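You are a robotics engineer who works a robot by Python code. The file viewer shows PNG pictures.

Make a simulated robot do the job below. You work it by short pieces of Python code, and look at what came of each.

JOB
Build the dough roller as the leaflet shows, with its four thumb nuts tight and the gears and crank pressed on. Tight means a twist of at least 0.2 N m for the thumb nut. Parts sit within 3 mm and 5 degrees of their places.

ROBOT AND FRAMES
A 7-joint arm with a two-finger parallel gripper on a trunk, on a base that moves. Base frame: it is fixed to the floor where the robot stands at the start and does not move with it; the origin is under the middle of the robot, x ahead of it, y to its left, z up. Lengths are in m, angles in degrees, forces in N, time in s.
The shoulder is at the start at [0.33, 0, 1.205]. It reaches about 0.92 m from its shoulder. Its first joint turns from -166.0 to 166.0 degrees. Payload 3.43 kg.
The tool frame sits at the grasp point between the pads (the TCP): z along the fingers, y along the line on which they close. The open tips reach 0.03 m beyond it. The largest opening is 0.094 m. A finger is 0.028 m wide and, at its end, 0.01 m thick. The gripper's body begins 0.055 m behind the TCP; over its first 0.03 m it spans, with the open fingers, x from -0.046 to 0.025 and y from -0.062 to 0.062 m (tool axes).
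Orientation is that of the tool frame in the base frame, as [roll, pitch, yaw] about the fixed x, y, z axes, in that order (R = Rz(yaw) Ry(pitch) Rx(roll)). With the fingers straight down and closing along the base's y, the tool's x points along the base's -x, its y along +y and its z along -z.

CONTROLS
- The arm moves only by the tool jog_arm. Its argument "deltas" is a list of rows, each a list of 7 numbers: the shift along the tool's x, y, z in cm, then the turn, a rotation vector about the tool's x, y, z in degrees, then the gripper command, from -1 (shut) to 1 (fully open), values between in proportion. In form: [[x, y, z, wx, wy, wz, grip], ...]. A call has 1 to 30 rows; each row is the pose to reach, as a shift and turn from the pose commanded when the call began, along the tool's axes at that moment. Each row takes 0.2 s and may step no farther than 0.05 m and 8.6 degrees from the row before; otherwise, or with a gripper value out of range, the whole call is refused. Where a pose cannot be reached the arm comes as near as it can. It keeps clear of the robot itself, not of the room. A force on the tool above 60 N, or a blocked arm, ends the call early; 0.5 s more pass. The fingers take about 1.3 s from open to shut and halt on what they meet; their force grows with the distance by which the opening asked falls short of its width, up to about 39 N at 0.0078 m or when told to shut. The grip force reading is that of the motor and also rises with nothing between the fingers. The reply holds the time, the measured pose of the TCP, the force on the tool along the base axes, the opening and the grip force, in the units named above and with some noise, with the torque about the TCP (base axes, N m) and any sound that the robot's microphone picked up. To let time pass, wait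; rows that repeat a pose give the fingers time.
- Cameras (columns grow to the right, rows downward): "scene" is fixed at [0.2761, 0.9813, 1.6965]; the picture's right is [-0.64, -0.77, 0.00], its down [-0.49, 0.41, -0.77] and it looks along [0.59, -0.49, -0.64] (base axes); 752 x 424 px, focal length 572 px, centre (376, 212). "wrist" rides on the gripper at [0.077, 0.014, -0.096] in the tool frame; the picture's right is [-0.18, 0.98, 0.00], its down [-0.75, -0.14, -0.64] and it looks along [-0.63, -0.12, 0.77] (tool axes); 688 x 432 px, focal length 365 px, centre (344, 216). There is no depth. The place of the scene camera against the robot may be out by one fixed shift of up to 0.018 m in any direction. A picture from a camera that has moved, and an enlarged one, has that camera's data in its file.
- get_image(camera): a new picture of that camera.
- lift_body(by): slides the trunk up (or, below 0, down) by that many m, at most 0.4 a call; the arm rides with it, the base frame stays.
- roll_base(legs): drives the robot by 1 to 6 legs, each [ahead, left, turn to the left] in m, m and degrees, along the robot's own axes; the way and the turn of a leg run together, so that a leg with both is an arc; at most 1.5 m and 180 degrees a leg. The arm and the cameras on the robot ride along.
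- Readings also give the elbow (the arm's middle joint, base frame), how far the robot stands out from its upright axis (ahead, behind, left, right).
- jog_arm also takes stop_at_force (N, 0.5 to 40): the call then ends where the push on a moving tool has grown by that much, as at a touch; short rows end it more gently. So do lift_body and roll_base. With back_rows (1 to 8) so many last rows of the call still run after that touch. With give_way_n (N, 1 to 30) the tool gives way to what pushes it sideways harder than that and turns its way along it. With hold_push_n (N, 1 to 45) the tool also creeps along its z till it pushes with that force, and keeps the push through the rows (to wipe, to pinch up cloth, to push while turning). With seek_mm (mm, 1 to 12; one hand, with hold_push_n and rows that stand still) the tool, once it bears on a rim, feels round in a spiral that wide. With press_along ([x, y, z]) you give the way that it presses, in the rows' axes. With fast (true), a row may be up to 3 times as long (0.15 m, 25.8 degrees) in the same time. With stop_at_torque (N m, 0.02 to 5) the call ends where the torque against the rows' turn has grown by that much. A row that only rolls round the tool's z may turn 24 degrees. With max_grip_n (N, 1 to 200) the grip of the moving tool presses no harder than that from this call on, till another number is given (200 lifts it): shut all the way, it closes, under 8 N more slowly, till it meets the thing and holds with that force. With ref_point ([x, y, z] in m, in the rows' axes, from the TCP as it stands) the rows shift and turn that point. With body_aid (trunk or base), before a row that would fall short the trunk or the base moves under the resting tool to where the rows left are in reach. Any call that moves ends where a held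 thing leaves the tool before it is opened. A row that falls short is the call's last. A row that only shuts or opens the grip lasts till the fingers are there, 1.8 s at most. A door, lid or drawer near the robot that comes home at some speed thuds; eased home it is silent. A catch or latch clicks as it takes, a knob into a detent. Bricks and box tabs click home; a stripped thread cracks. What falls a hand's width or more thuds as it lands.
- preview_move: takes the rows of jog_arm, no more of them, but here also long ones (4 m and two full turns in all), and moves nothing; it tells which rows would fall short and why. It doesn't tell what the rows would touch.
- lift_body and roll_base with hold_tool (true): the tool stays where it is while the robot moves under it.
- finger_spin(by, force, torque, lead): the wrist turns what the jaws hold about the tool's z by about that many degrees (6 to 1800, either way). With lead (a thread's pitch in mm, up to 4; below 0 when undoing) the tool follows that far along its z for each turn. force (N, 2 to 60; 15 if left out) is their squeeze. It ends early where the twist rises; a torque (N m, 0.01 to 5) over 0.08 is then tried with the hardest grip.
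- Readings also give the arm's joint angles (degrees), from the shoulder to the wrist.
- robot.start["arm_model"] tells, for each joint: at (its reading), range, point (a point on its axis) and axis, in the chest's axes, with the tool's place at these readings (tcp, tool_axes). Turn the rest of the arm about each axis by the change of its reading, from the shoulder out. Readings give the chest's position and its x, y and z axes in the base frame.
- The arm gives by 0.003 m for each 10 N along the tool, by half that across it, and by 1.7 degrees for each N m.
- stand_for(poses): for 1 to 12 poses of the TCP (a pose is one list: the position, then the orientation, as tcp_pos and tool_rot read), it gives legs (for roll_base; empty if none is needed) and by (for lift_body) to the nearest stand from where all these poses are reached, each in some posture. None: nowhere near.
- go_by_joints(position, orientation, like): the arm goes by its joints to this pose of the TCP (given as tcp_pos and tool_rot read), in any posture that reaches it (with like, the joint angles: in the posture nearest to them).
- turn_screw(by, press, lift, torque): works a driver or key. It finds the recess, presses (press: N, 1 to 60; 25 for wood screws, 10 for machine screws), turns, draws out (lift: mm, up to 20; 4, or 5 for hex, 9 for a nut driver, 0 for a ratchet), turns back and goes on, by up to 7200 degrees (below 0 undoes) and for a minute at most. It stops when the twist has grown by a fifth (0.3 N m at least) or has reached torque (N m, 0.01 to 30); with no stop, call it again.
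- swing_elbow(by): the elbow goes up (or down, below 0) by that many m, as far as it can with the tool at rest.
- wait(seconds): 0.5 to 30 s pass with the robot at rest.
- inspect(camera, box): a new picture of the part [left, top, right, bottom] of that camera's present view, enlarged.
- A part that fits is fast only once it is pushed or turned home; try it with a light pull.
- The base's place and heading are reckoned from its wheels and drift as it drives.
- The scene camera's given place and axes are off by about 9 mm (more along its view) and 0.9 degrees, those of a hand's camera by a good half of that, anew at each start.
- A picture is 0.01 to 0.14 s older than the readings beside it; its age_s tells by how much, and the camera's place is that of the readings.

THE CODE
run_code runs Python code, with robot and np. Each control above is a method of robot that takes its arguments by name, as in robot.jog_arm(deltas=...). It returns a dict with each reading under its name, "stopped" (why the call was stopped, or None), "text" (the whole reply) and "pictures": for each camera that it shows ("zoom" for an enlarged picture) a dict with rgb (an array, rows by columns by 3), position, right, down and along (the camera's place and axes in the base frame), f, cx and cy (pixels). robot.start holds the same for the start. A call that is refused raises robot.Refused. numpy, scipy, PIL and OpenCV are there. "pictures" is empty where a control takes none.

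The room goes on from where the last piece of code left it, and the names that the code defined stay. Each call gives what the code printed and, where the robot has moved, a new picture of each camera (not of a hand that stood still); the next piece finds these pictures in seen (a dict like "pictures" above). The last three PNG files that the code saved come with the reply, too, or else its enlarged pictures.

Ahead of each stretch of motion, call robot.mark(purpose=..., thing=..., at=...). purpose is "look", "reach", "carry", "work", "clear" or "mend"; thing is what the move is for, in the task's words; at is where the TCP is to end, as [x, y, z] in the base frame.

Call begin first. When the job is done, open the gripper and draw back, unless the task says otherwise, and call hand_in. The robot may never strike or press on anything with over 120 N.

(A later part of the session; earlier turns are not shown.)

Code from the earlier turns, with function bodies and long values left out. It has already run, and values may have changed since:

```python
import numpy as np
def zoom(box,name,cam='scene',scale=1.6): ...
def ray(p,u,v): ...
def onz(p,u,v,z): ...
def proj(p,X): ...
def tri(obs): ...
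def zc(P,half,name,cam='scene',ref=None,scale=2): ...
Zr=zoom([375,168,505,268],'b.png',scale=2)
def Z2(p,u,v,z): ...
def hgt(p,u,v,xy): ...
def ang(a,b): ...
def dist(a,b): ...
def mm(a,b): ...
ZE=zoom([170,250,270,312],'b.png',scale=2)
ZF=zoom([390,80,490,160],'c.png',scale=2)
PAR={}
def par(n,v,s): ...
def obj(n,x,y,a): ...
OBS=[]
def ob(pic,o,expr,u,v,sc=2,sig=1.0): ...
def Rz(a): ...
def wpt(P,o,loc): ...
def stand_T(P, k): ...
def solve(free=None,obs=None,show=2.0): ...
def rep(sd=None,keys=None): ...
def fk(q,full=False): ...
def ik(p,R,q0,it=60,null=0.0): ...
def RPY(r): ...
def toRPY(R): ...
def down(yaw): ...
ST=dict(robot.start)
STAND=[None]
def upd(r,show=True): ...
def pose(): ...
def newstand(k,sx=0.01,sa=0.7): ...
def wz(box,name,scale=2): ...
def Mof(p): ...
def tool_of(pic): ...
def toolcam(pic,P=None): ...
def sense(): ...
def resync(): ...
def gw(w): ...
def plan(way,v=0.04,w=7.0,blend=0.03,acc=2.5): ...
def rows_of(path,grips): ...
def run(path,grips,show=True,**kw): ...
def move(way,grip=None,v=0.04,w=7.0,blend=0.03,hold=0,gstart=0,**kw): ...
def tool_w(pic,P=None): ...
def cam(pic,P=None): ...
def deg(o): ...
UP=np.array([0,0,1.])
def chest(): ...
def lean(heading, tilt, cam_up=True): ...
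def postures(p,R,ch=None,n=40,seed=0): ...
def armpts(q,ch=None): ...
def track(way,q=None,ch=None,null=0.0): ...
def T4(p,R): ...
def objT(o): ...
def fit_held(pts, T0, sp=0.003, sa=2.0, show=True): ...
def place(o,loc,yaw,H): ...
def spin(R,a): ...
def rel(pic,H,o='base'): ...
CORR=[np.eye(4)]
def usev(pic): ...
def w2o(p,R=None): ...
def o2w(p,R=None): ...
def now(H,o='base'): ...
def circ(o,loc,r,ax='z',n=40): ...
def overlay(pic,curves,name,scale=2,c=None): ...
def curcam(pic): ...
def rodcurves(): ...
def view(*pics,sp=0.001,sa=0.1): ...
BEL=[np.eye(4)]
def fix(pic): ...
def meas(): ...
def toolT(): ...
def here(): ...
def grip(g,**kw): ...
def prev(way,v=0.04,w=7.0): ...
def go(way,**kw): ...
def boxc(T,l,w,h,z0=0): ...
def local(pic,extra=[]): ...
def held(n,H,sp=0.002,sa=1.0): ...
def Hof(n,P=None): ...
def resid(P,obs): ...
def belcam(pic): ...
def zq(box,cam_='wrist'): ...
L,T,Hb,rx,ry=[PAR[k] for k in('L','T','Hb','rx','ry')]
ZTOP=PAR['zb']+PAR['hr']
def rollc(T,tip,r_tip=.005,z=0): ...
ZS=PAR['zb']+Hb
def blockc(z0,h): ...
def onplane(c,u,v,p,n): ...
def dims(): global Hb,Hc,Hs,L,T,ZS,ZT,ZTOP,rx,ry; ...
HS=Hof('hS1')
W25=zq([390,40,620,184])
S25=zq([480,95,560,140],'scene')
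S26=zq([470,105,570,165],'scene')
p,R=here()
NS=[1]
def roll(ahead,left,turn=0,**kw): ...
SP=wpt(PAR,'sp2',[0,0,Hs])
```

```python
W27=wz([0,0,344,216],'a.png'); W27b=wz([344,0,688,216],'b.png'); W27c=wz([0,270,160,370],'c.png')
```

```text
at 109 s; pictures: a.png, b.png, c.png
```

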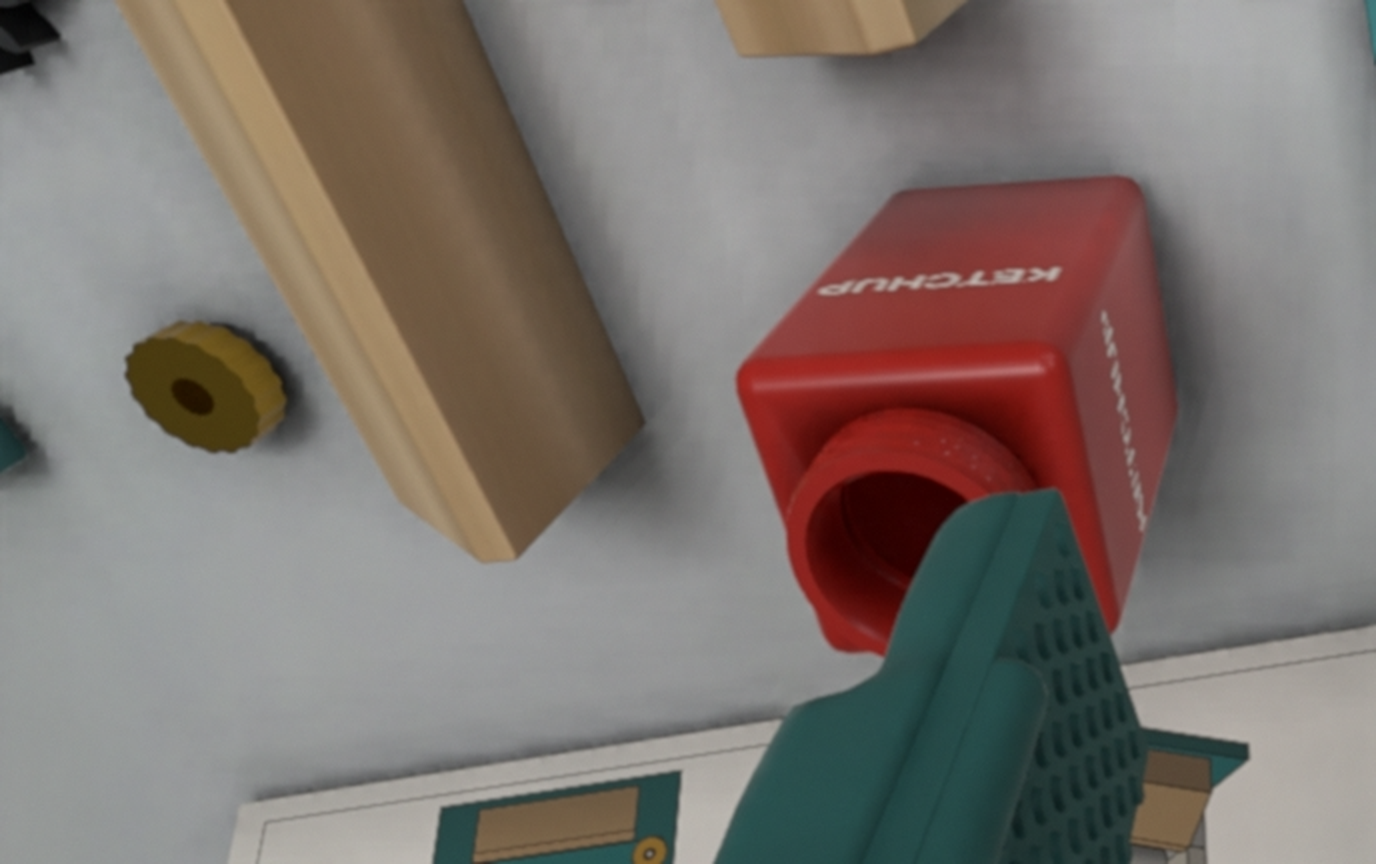

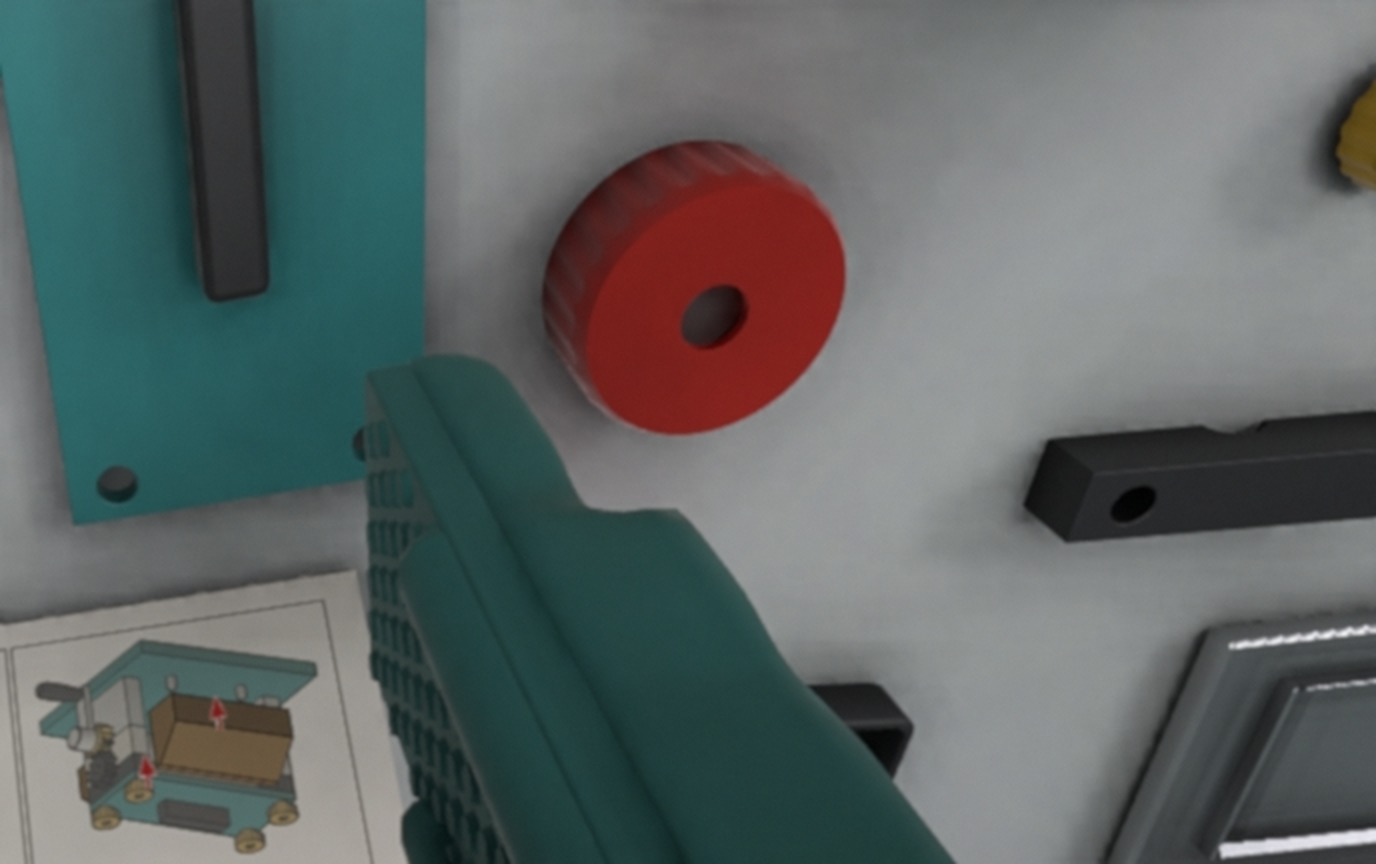

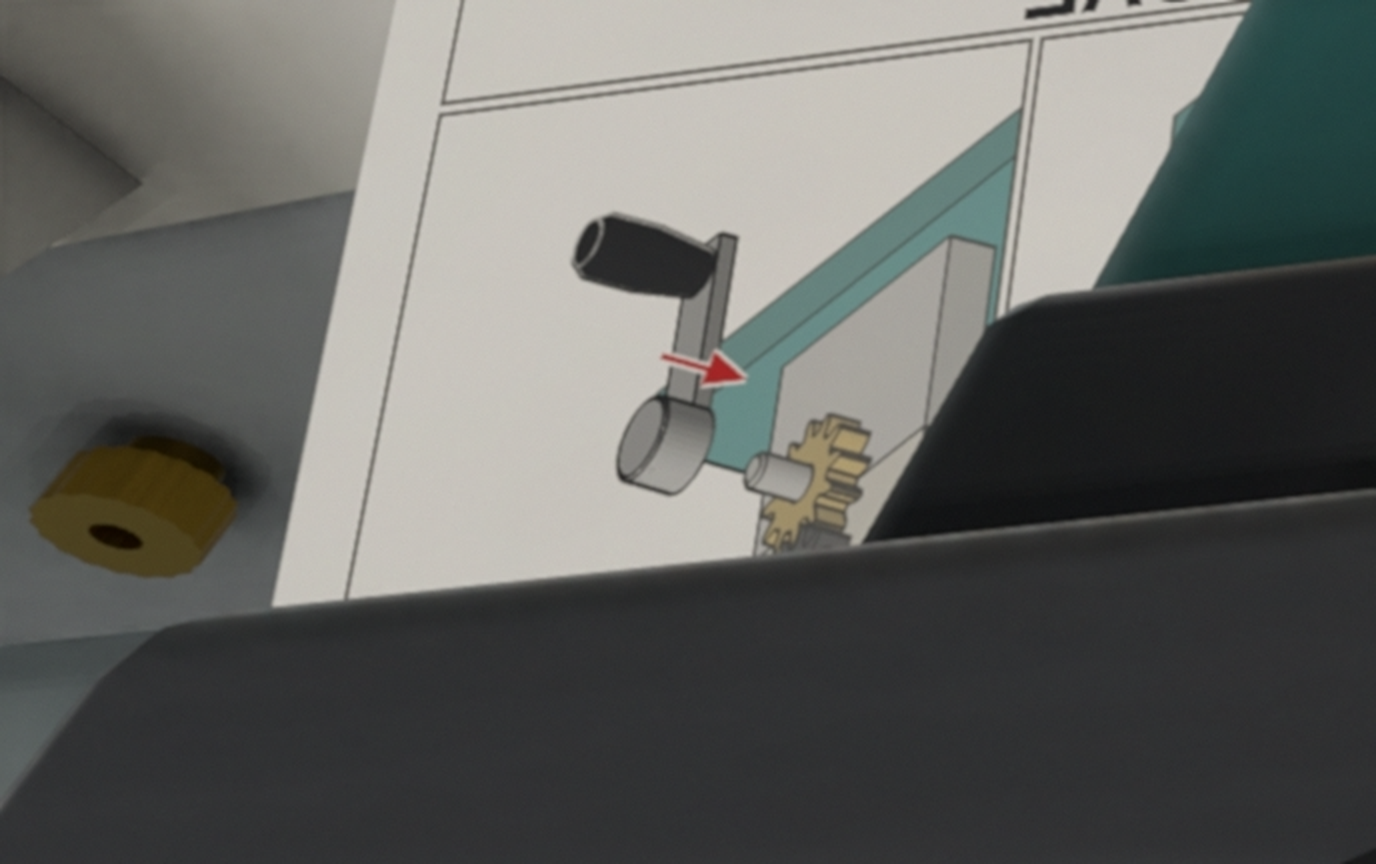

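```python
view(W27,W27b,W27c); n0=len(OBS)
ob(W27,'ramp1','0,-RL/2,RH',516,560);ob(W27,'ramp1','-Rf,-RL/2,RH',481,563);ob(W27,'ramp1','0,-RL/2,0',645,425);ob(W27,'ramp2','0,-RL/2,RH',917,44)
ob(W27b,'top','rx,ry,Tt',117,484);ob(W27b,'top','L/2,Lt/2,Tt',75,525);ob(W27b,'cap2','rx,0,Hc',1133,504);ob(W27b,'cap2','L/2,T/2,Hc',1067,543)
print(resid(PAR,OBS[n0:]).round(1).T)
for n,x,y in(('n1',1.01,.19),('n2',.83,.15),('n3',.99,.74),('n4',1.37,-.084)): obj(n,x,y,0)
ob(Zr,'n1','0,0,Hn',688,108);ob(Zr,'n2','0,0,Hn',1290,382);ob(ZE,'n3','0,0,Hn',871,654);ob(ZF,'n4','0,0,Hn',481,101)
ob(W27,'n1','0,0,Hn',193,397);ob(W27c,'n4','0,0,Hn',116,537)
sd=solve(); rep(keys=['st','n','Hn','sp2','cap2']); dims(); fix(W27)
SP=wpt(PAR,'sp2',[0,0,Hs]); RS=down(180+deg('sp2'))
p,R=here()
way=[(np.array([0.99,0.68,1.09]),down(150)),(SP+Rz(PAR['sp2_a'])@[-0.012,0,0.085],RS)]
prev(way)
```

```text
[[-4.3 -4.1 -4.5 -5.5 -4.8 -5.1 -9.2 -8.9]
 [-2.2 -2.3 -1.5  0.5  0.4 -0.2  2.3  1.8]]
rms 0.5 [('A2', '-L/2,-Hb/2,T', array([-3. , -0.6]))]
{'Hn': 15.4, 'sp2_x': 1026.3, 'sp2_y': 882.3, 'sp2_a': np.float64(-62.92), 'cap2_x': 1062.9, 'cap2_y': 741.6, 'cap2_a': np.float64(-87.41), 'st2_x': -1.2, 'st2_y': -2.1, 'st2_a': np.float64(-0.24), 'n1_x': 1012.5, 'n1_y': 185.4, 'n1_a': np.float64(-0.0), 'n2_x': 826.7, 'n2_y': 143.6, 'n2_a': np.float64(0.0), 'n3_x': 986.9, 'n3_y': 742.4, 'n3_a': np.float64(-0.0), 'n4_x': 1373.2, 'n4_y': -85.0, 'n4_a': np.float64(0.0)}
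[-79.  77.  91.  54. -80. -82.  86.] {'sh': array([0.6 , 0.44, 1.32]), 'el': array([0.71, 0.79, 1.24]), 'f0': array([0.79, 0.87, 1.22]), 'f6': array([0.99, 0.95, 1.19]), 'wr': array([1.02, 0.9 , 1.19]), 'tcp': array([1.02, 0.9 , 0.98])}
every row is in reach
at 109 s; pictures: scene, wrist
```

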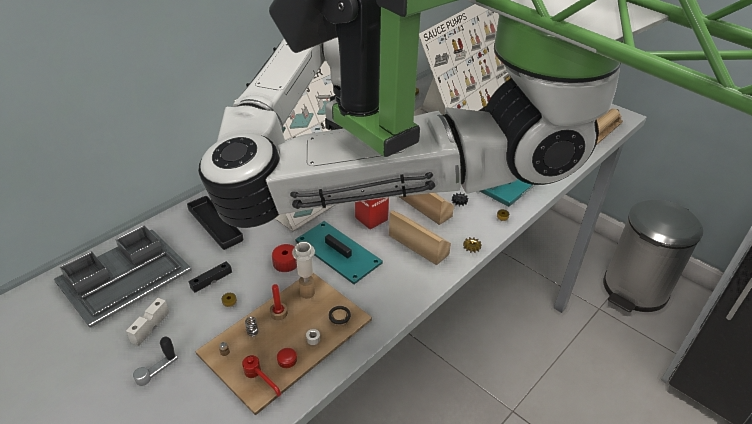

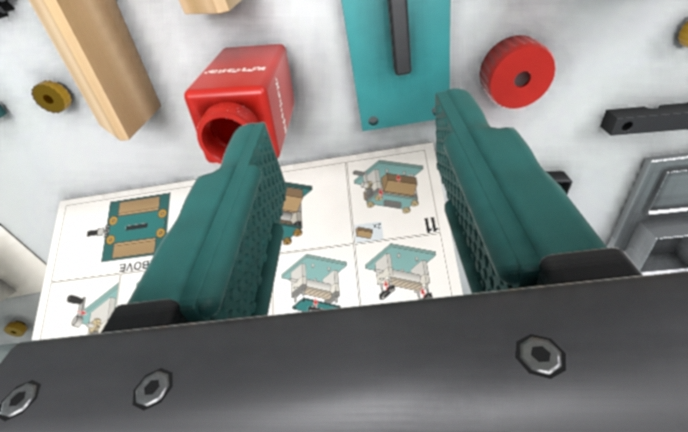

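```python
r=go(way,v=0.04,w=7.5,hold=1,grip=gw(0.05))
W28=wz([200,0,540,215],'a.png')
```

```text
t 112.2 p [1.0156, 0.895, 0.9784] rot [180.0, 0.0, 117.2] F [0.4, -0.8, -0.6] T [-0.01, 0.03, 0.0] w 0.0496 gf 0.0 q [-79.0, 76.5, 90.5, 54.7, -79.2, -81.9, 86.4] elb [0.7066, 0.7896, 1.2383]
["joints allow a turn about the tool's z of: [80.0, -260.0]"]
  cam-tool [1.0158 0.8936 0.9788] [-179.94    0.1   117.11] err mm [-2.4 -1.6 -2.1] deg [-0.13  0.02 -0.21]
at 112 s; pictures: scene, wrist, a.png
```

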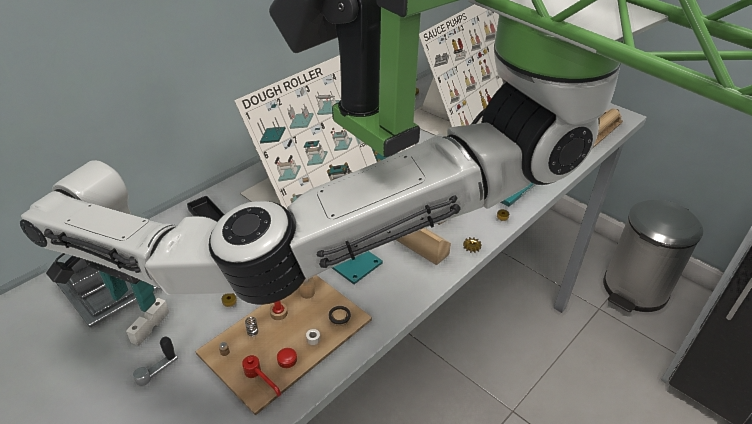

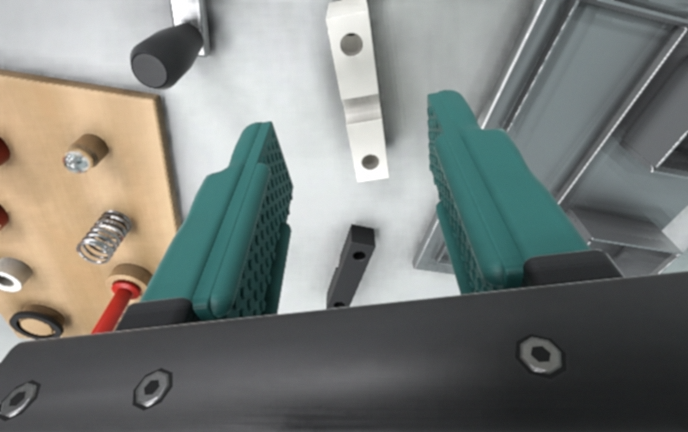

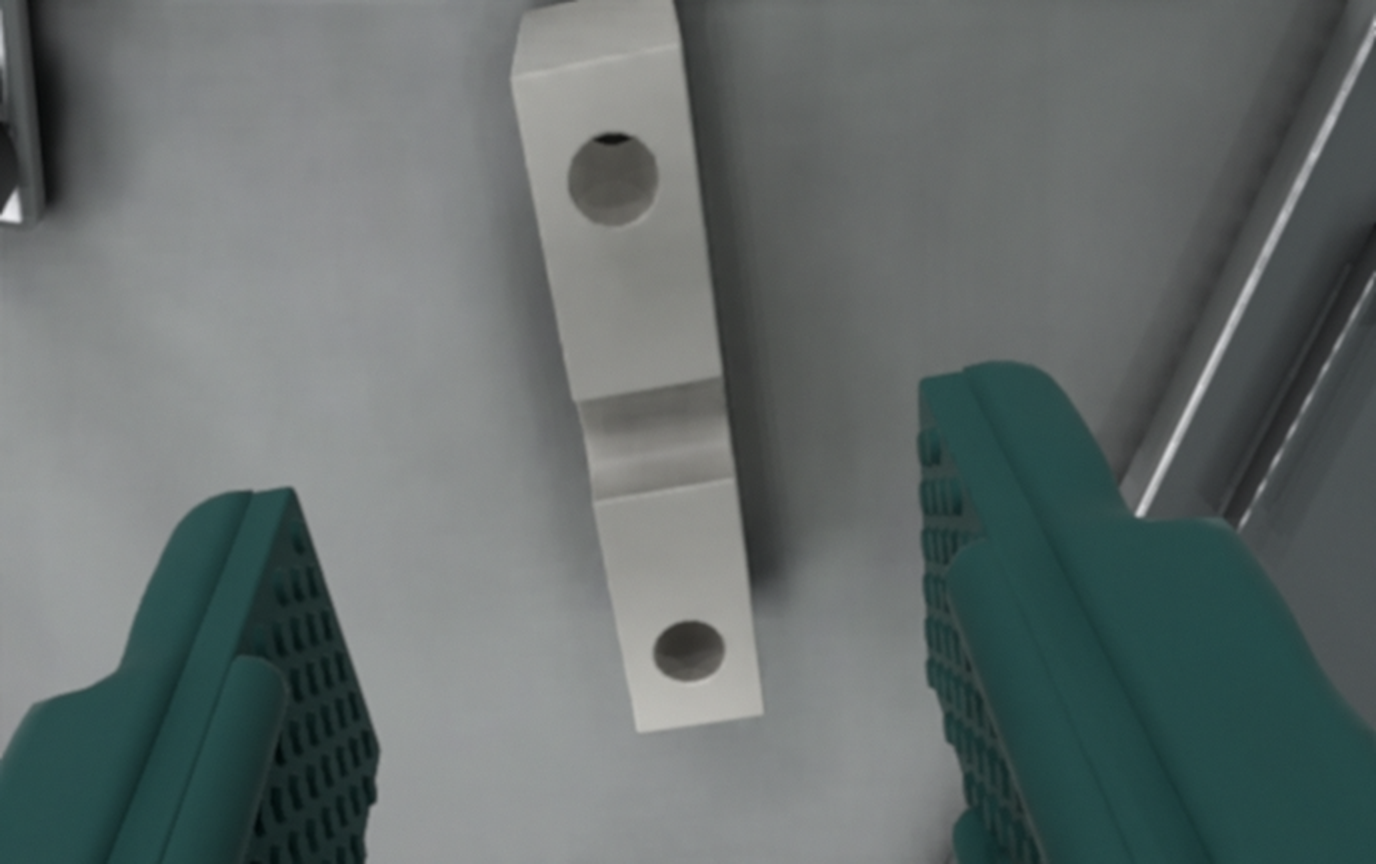

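```python
W28b=wz([90,0,260,110],'b.png'); view(W28,W28b)
for e,q in [('-rx,0,Hs',(613,179)),('rx,0,Hs',(689,651)),('L/2,-T/2,Hs',(638,732)),('L/2,T/2,Hs',(764,714)),('-L/2,-T/2,Hs',(511,78)),('-L/2,T/2,Hs',(681,45))]: ob(W28,'sp2',e,*q)
sd=solve(); rep(keys=['st','sp2']); dims(); print(T4(*tool_w(W28))[:3,3]-BEL[0][:3,3]); fix(W28)
SP=wpt(PAR,'sp2',[0,0,Hs]); RS=down(180+deg('sp2'))
r=go([(SP+[0,0,0.06],RS),(SP+[0,0,0.03-0.015],RS)],v=0.01,blend=0.01,hold=1)
r=grip(-1,max_grip_n=20)
W29=wz([180,0,520,300],'a.png')
```

```text
rms 0.49 [('A2', '-L/2,-Hb/2,T', array([-3. , -0.5]))]
{'sp2_x': 1026.2, 'sp2_y': 882.3, 'sp2_a': np.float64(-63.01), 'st2_x': -1.0, 'st2_y': -2.1, 'st2_a': np.float64(-0.24)}
[-0.0022 -0.0015 -0.0008]
t 114.5 p [1.0265, 0.8858, 0.9106] rot [180.0, -0.1, 117.3] F [1.5, 0.3, -0.8] T [0.01, 0.02, 0.0] w 0.0496 gf 0.0 q [-75.1, 71.2, 92.4, 47.3, -77.4, -75.6, 88.6] elb [0.7277, 0.7726, 1.2044]
["joints allow a turn about the tool's z of: [80.0, -260.0]"]
  cam-tool [1.0265 0.886  0.9118] [-179.91    0.1   117.38] err mm [3.  1.5 2.1] deg [-0.13  0.03  0.16]
t 116.6 p [1.0265, 0.8863, 0.9109] rot [-179.9, 0.0, 117.3] F [-0.6, 0.5, 0.7] T [0.03, 0.0, 0.03] w 0.0176 gf 19.0 q [-75.0, 71.2, 92.3, 47.1, -77.4, -75.7, 88.7] elb [0.7293, 0.7694, 1.2054]
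['mean force: [-0.02, 0.15, -0.08]', "joints allow a turn about the tool's z of: [80.0, -260.0]"]
  cam-tool [1.0257 0.8864 0.9118] [-179.96    0.05  117.33] err mm [2.3 1.9 2.1] deg [-0.07  0.01  0.11]
at 117 s; pictures: scene, wrist, b.png, a.png
```

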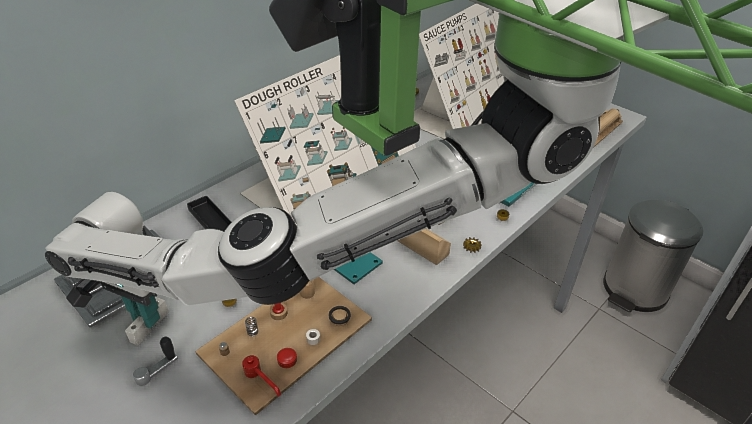

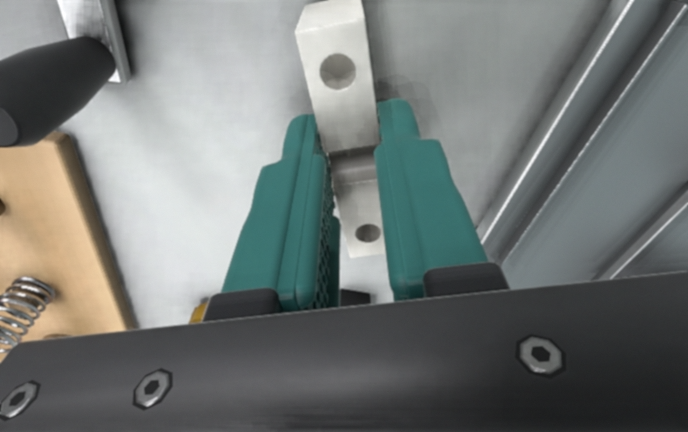

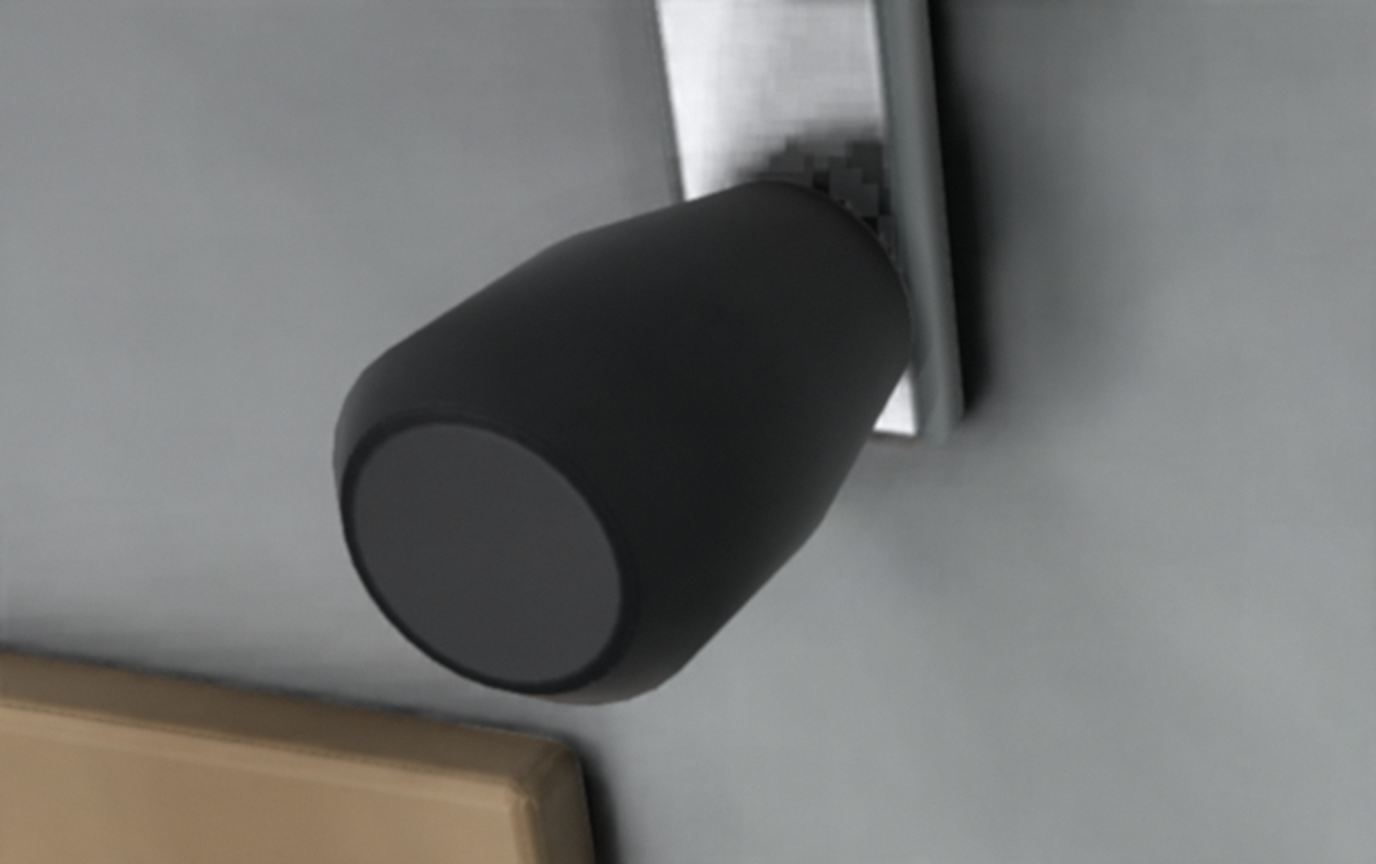

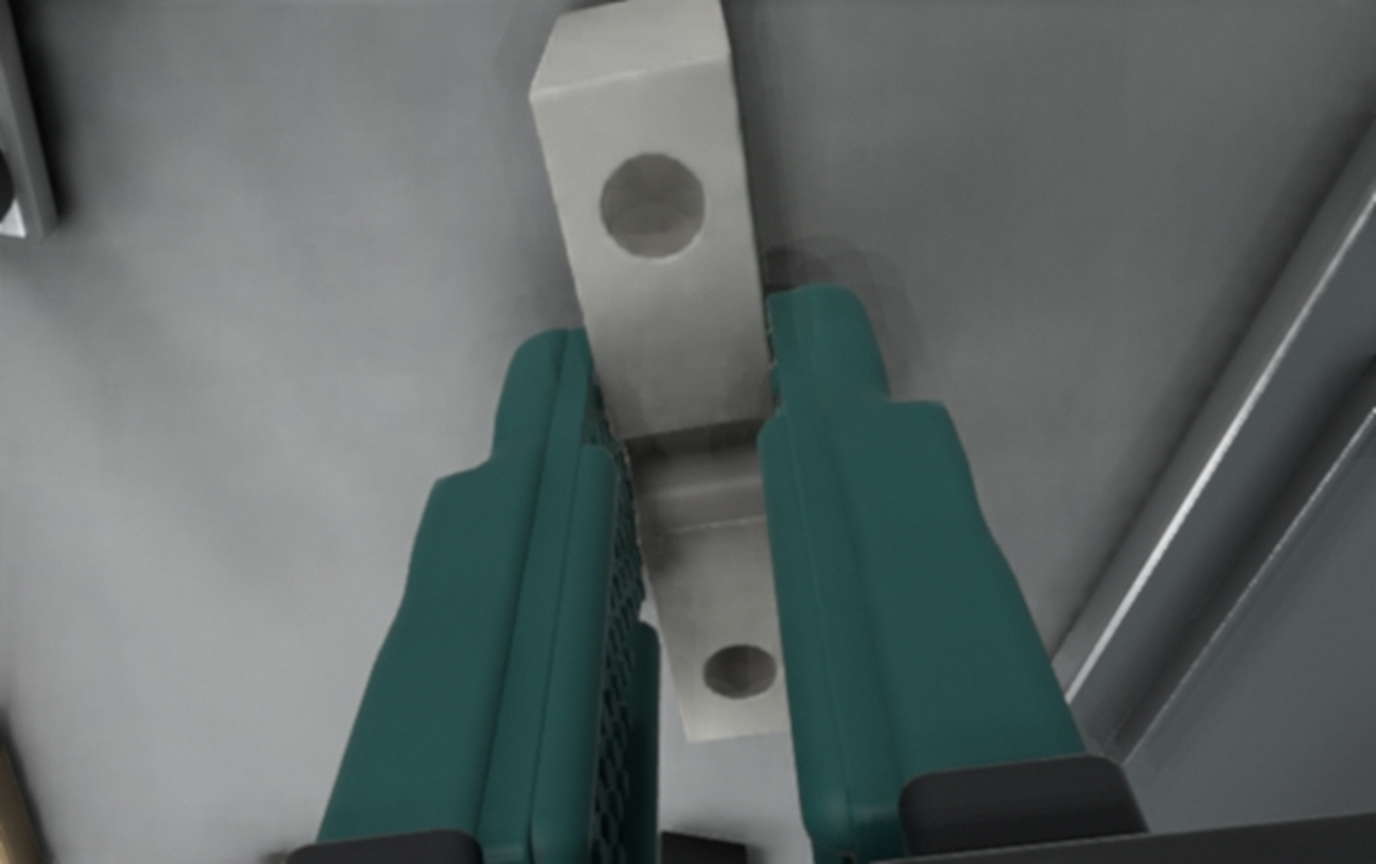

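```python
H0=np.linalg.inv(BEL[0])@objT('sp2')
HS=fit_held([(W29,[-rx,0,Hs],653,206),(W29,[rx,0,Hs],740,671),(W29,[-L/2,-T/2,Hs],529,95),(W29,[-L/2,T/2,Hs],728,55),(W29,[L/2,-T/2,Hs],688,742)],H0,sa=0.3)
p,R=here()
ph,Rh_=place('base',[0,ry,ZTOP+0.012],0,HS)
pr=ph+[0,0.525,0.025]
way=[(p+[0,0,0.10],R),(np.array([0.99,0.78,1.095]),down(150)),(pr,Rh_)]
robot.mark(purpose='carry',thing='second spacer',at=list(place('base',[0,ry,ZS],0,HS)[0]))
r=go(way,v=0.035,w=7.5)
r=roll(0.0,-0.525)
W30=zq([0,0,400,250]); overlay(W30,rodcurves()+blockc(ZS,Hs),'a.png',c=belcam(W30))
S30=zq([440,85,560,153],'scene'); overlay(S30,boxc(BEL[0]@HS,L,T,Hs)+rodcurves(),'b.png')
```

```text
held: shift mm [ 0.1 -0.   1. ] deg [0.05 0.02 0.05] res [-0.2  1.  -0.   0.4  0.5 -0.6 -0.5 -0.3  0.2 -0.4]
t 120.0 p [0.9389, 0.6244, 1.1025] rot [179.9, -0.1, -172.6] F [-0.2, 0.0, 0.4] T [-0.05, 0.04, 0.0] w 0.0176 gf 18.8 q [-85.5, 78.9, 84.6, 115.2, -82.2, -99.8, -35.9] elb [0.6647, 0.8023, 1.257]
["joints allow a turn about the tool's z of: [80.0, -140.0]"]
  cam-tool [0.94   0.6252 1.1039] [-180.     -0.14 -172.57] err mm [4.2 1.3 1. ] deg [-0.08  0.15  0.11]
t 123.0 p [0.937, 0.0926, 1.1029] rot [179.9, -0.2, -172.6] F [0.4, 0.2, -0.5] T [0.02, 0.01, -0.01] w 0.0176 gf 19.0 q [-85.5, 78.9, 84.6, 115.1, -82.2, -99.8, -35.8] elb [0.6649, 0.27, 1.2579]
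chest [0.5992, -0.0898, 1.3257] [0.269, -0.0933, 0.4] [0.747, 0.45, 0.436, 0.324]
at 123 s; pictures: scene, wrist, a.png, b.png
```

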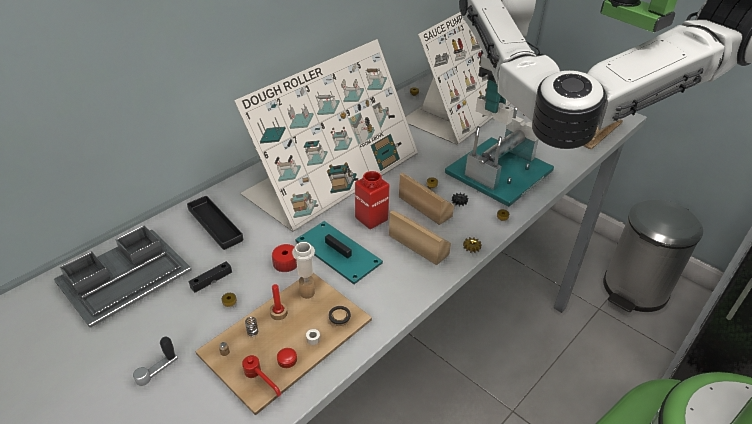

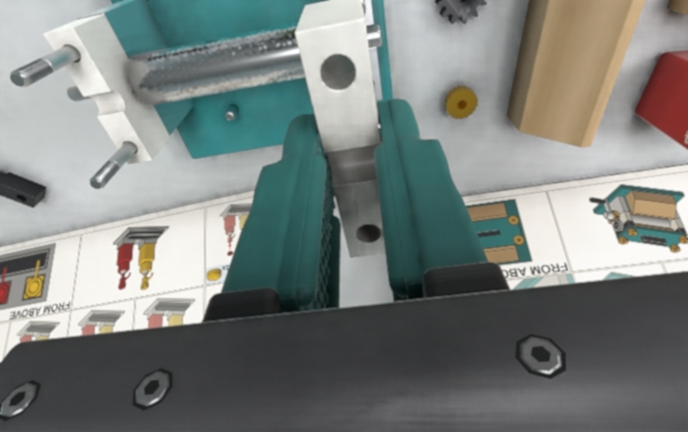

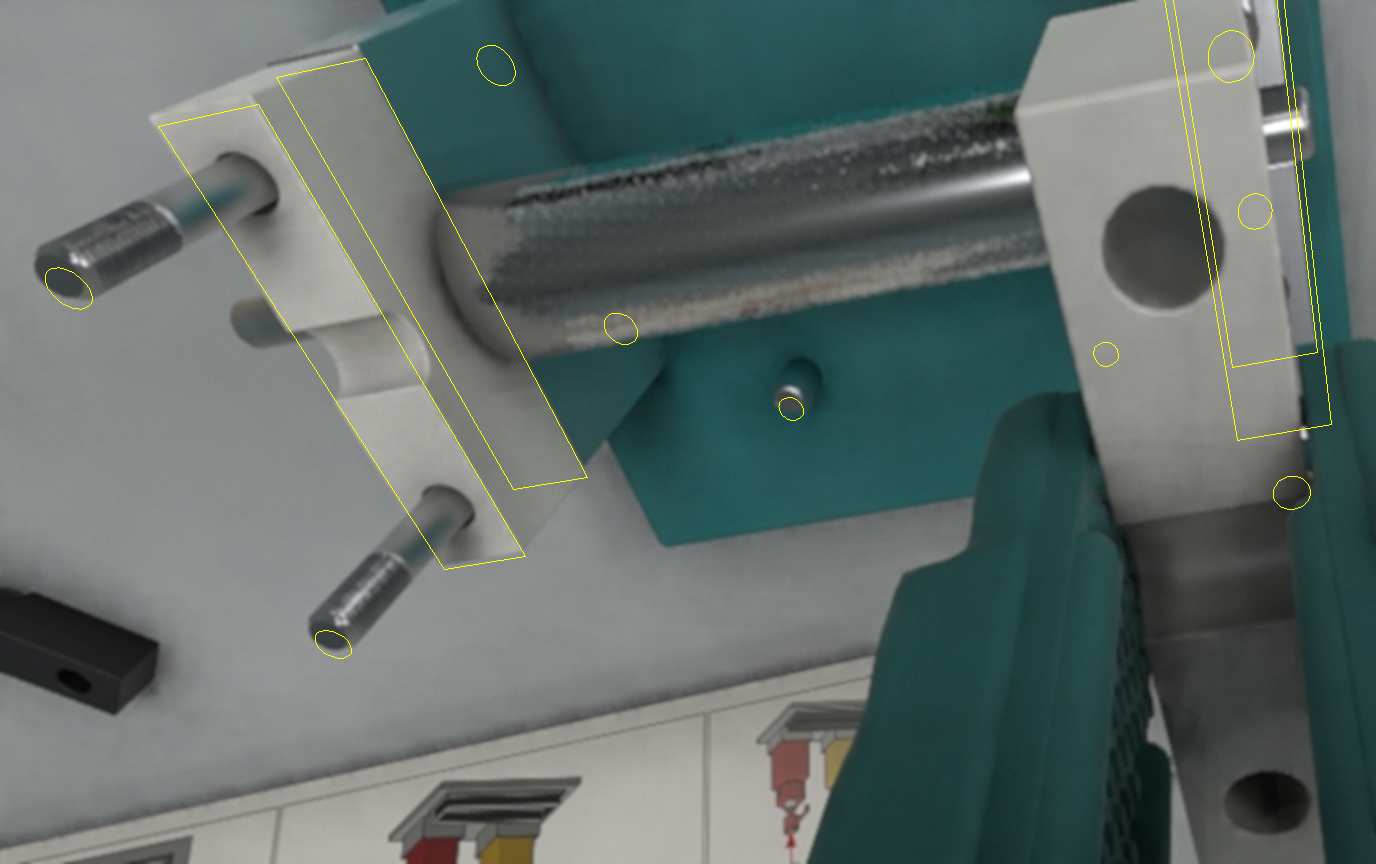

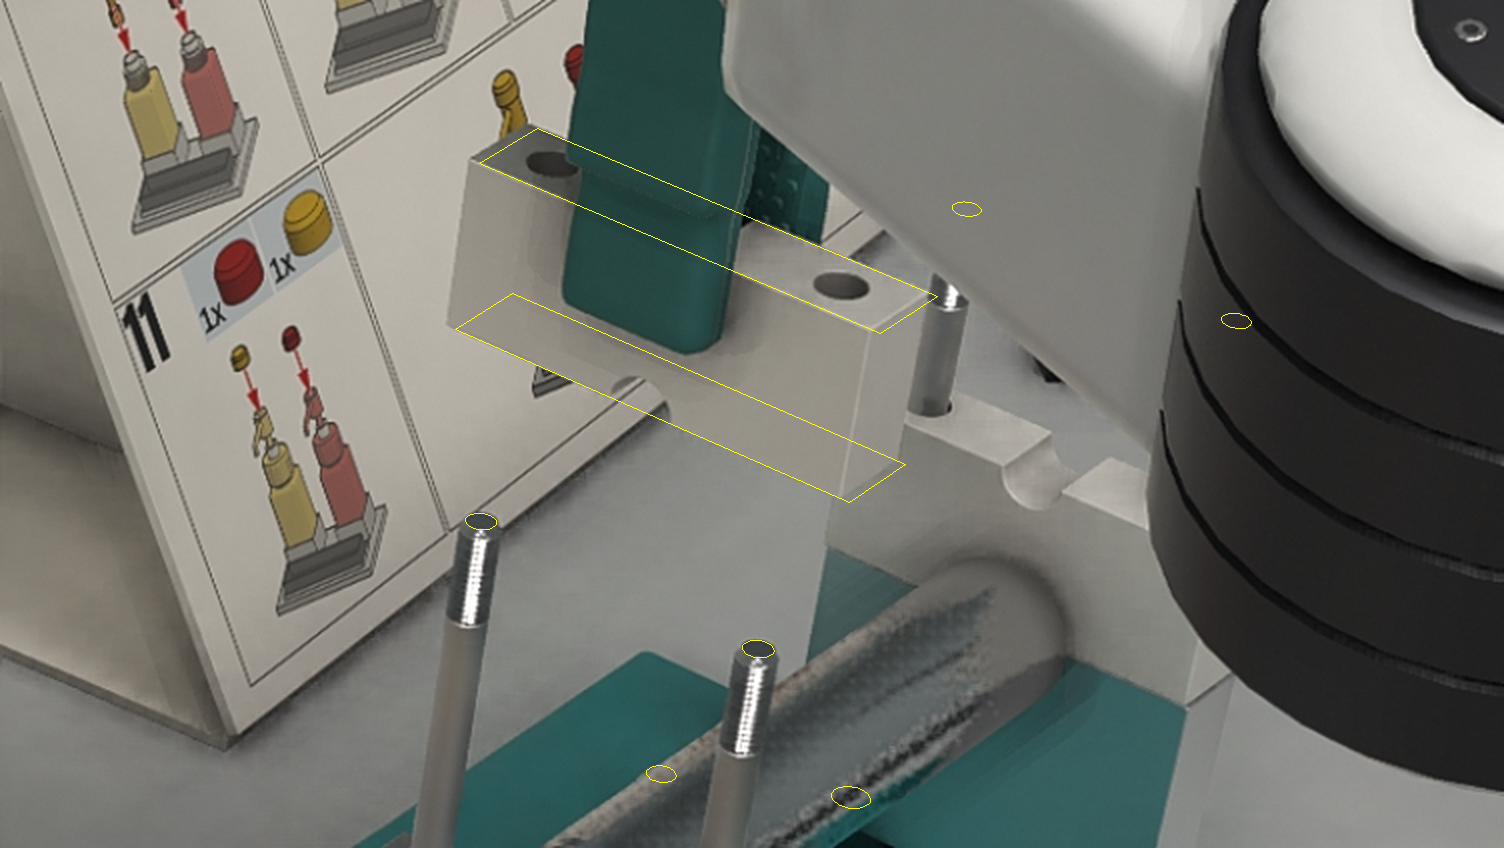

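```python
W30a=wz([0,50,255,200],'a.png'); W30b=wz([420,70,620,170],'b.png')
```

```text
at 123 s; pictures: a.png, b.png
```

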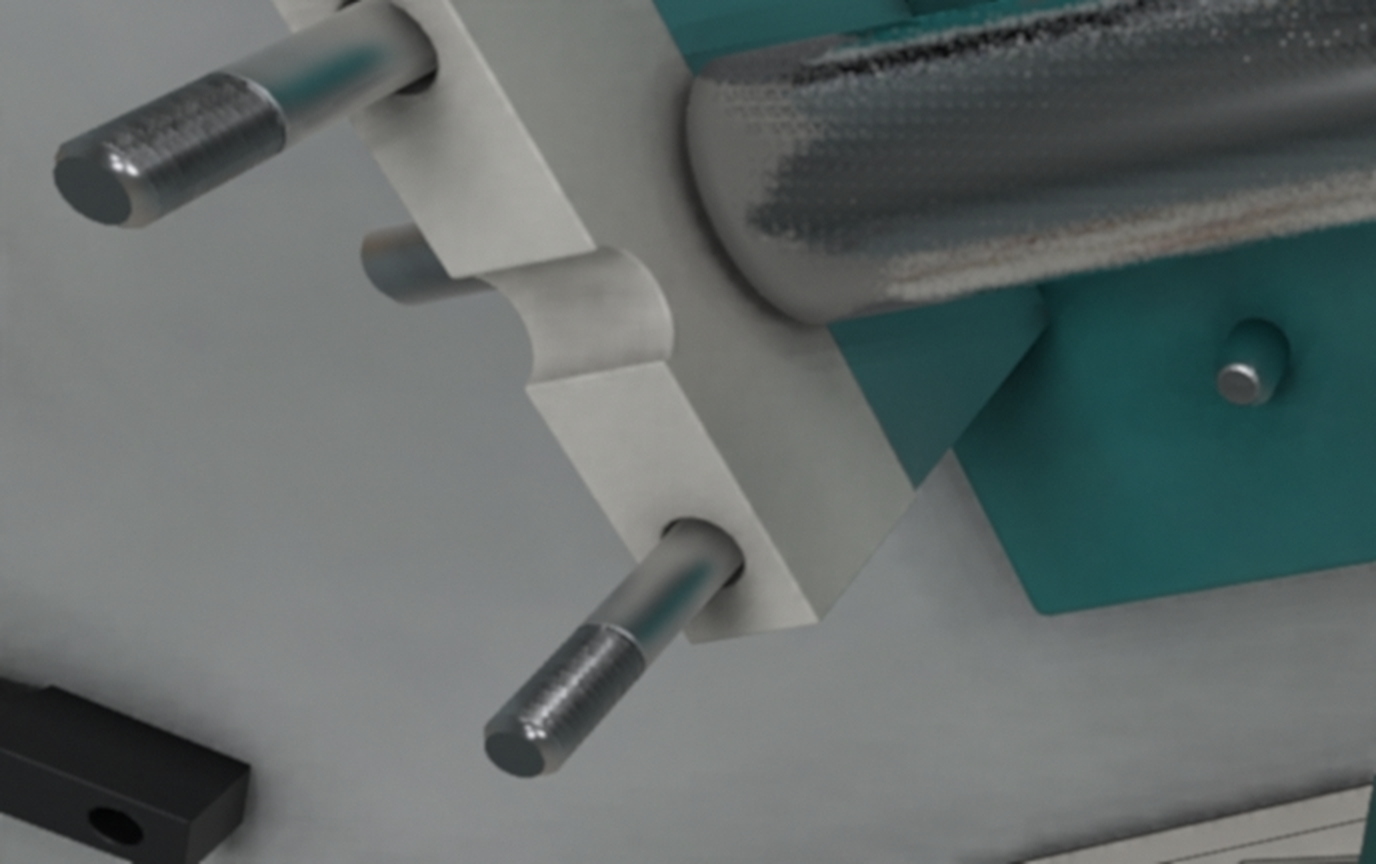

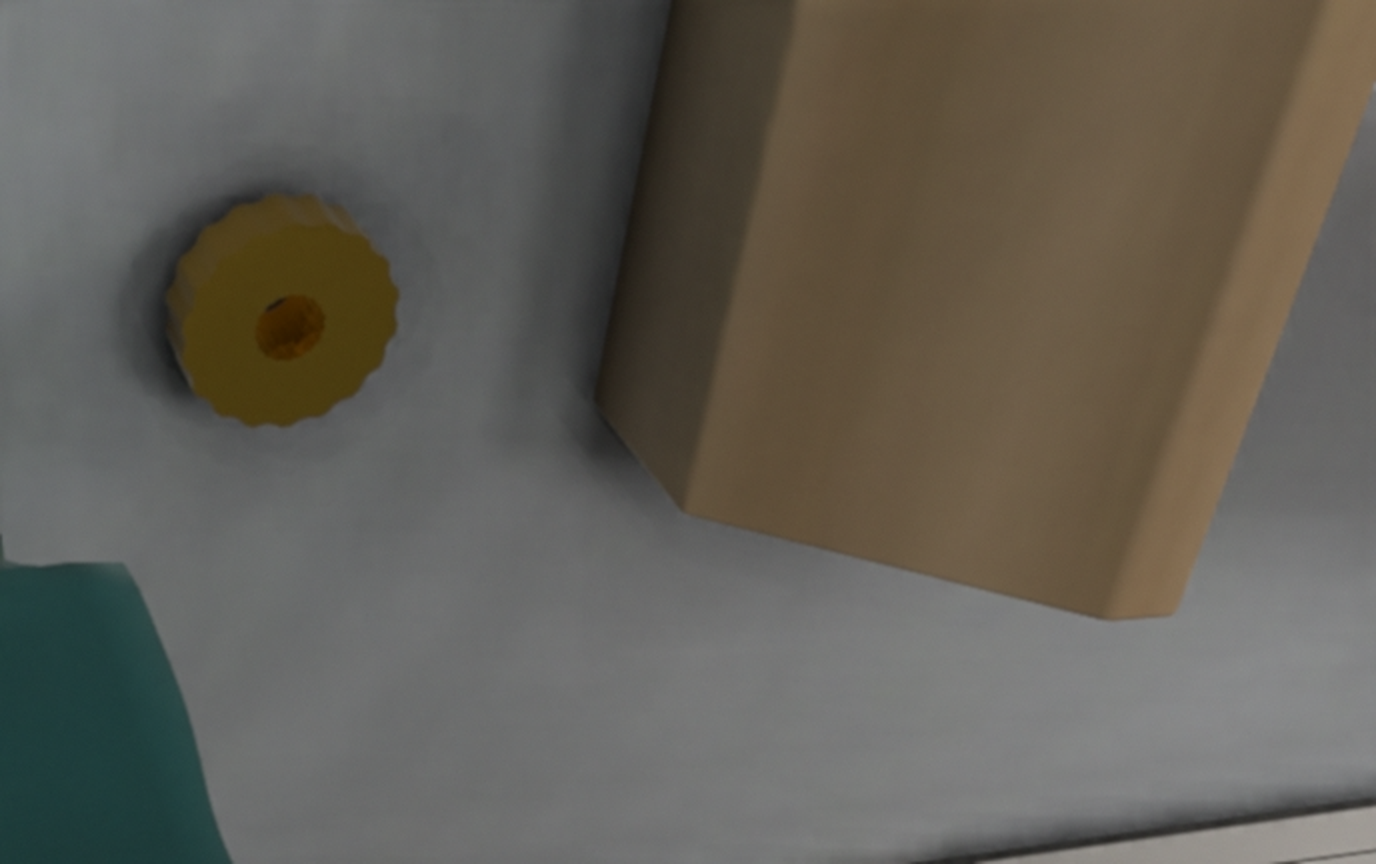

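```python
held('hS2',HS,0.0004,0.2); view(W30a,W30b,S30)
for e,q in [('-rx,-ry,zb+hr',(92,191)),('rx,-ry,zb+hr',(515,755)),('px,-py,zb+hp',(1238,385))]: ob(W30a,'base',e,*q)
ob(W30a,'cap1','rx,0,Hc',116,826); ob(W30b,'n1','0,0,Hn',290,327)
ob(W30b,'ramp1','-RW,-RL/2,Rh',685,513,sig=2);ob(W30b,'ramp1','0,-RL/2,RH',1176,615,sig=2)
for e,q in [('-rx,0,Hs',(841,286)),('rx,0,Hs',(553,164)),('-L/2,T/2,0',(842,500)),('L/2,T/2,Hs',(470,160))]: ob(S30,'hS2',e,*q)
ob(S30,'base','rx,ry,zb+hr',481,521);ob(S30,'base','-rx,ry,zb+hr',758,649)
sd=solve(); rep(keys=['st','hS2','base']); dims(); HS=Hof('hS2'); rel(W30a,HS); fix(W30a)
r=go([place('base',[0,ry,ZTOP+0.015],0,HS),place('base',[0,ry,ZTOP+0.005],0,HS)],v=0.008,blend=0.005,hold=2)
W31=zq([0,50,255,210]); overlay(W31,rodcurves(),'a.png',c=belcam(W31))
S31=zq([450,105,530,150],'scene'); overlay(S31,boxc(BEL[0]@HS,L,T,Hs),'b.png')
```

```text
rms 0.49 [('A2', '-L/2,-Hb/2,T', array([-3. , -0.6]))]
{'base_x': 947.4, 'base_y': 17.5, 'base_a': np.float64(7.05), 'st2_x': -1.1, 'st2_y': -2.1, 'st2_a': np.float64(-0.24), 'st3_x': 0.1, 'st3_y': -1.4, 'st3_a': np.float64(-0.44), 'hS2_tx': 0.1, 'hS2_rx': 0.7, 'hS2_ty': -0.0, 'hS2_ry': 1.0, 'hS2_tz': -0.0, 'hS2_rz': -1.5}
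part in base [  0.6  72.7 191.5] [-0.07  0.16 -0.04]
t 125.2 p [0.935, 0.1003, 1.0706] rot [-180.0, -0.2, -172.6] F [-0.4, 0.7, -0.7] T [0.06, 0.01, -0.02] w 0.0176 gf 19.5 q [-87.1, 79.3, 90.1, 114.4, -80.3, -94.5, -34.3] elb [0.6551, 0.2734, 1.256]
['mean force: [-0.06, -0.08, -0.59]', "joints allow a turn about the tool's z of: [60.0, -140.0]"]
  cam-tool [0.9354 0.1003 1.0705] [ 179.91    0.01 -172.61] err mm [-1.5  2.3 -0.5] deg [-0.03 -0.01 -0.06]
at 125 s; pictures: scene, wrist, a.png, b.png
```

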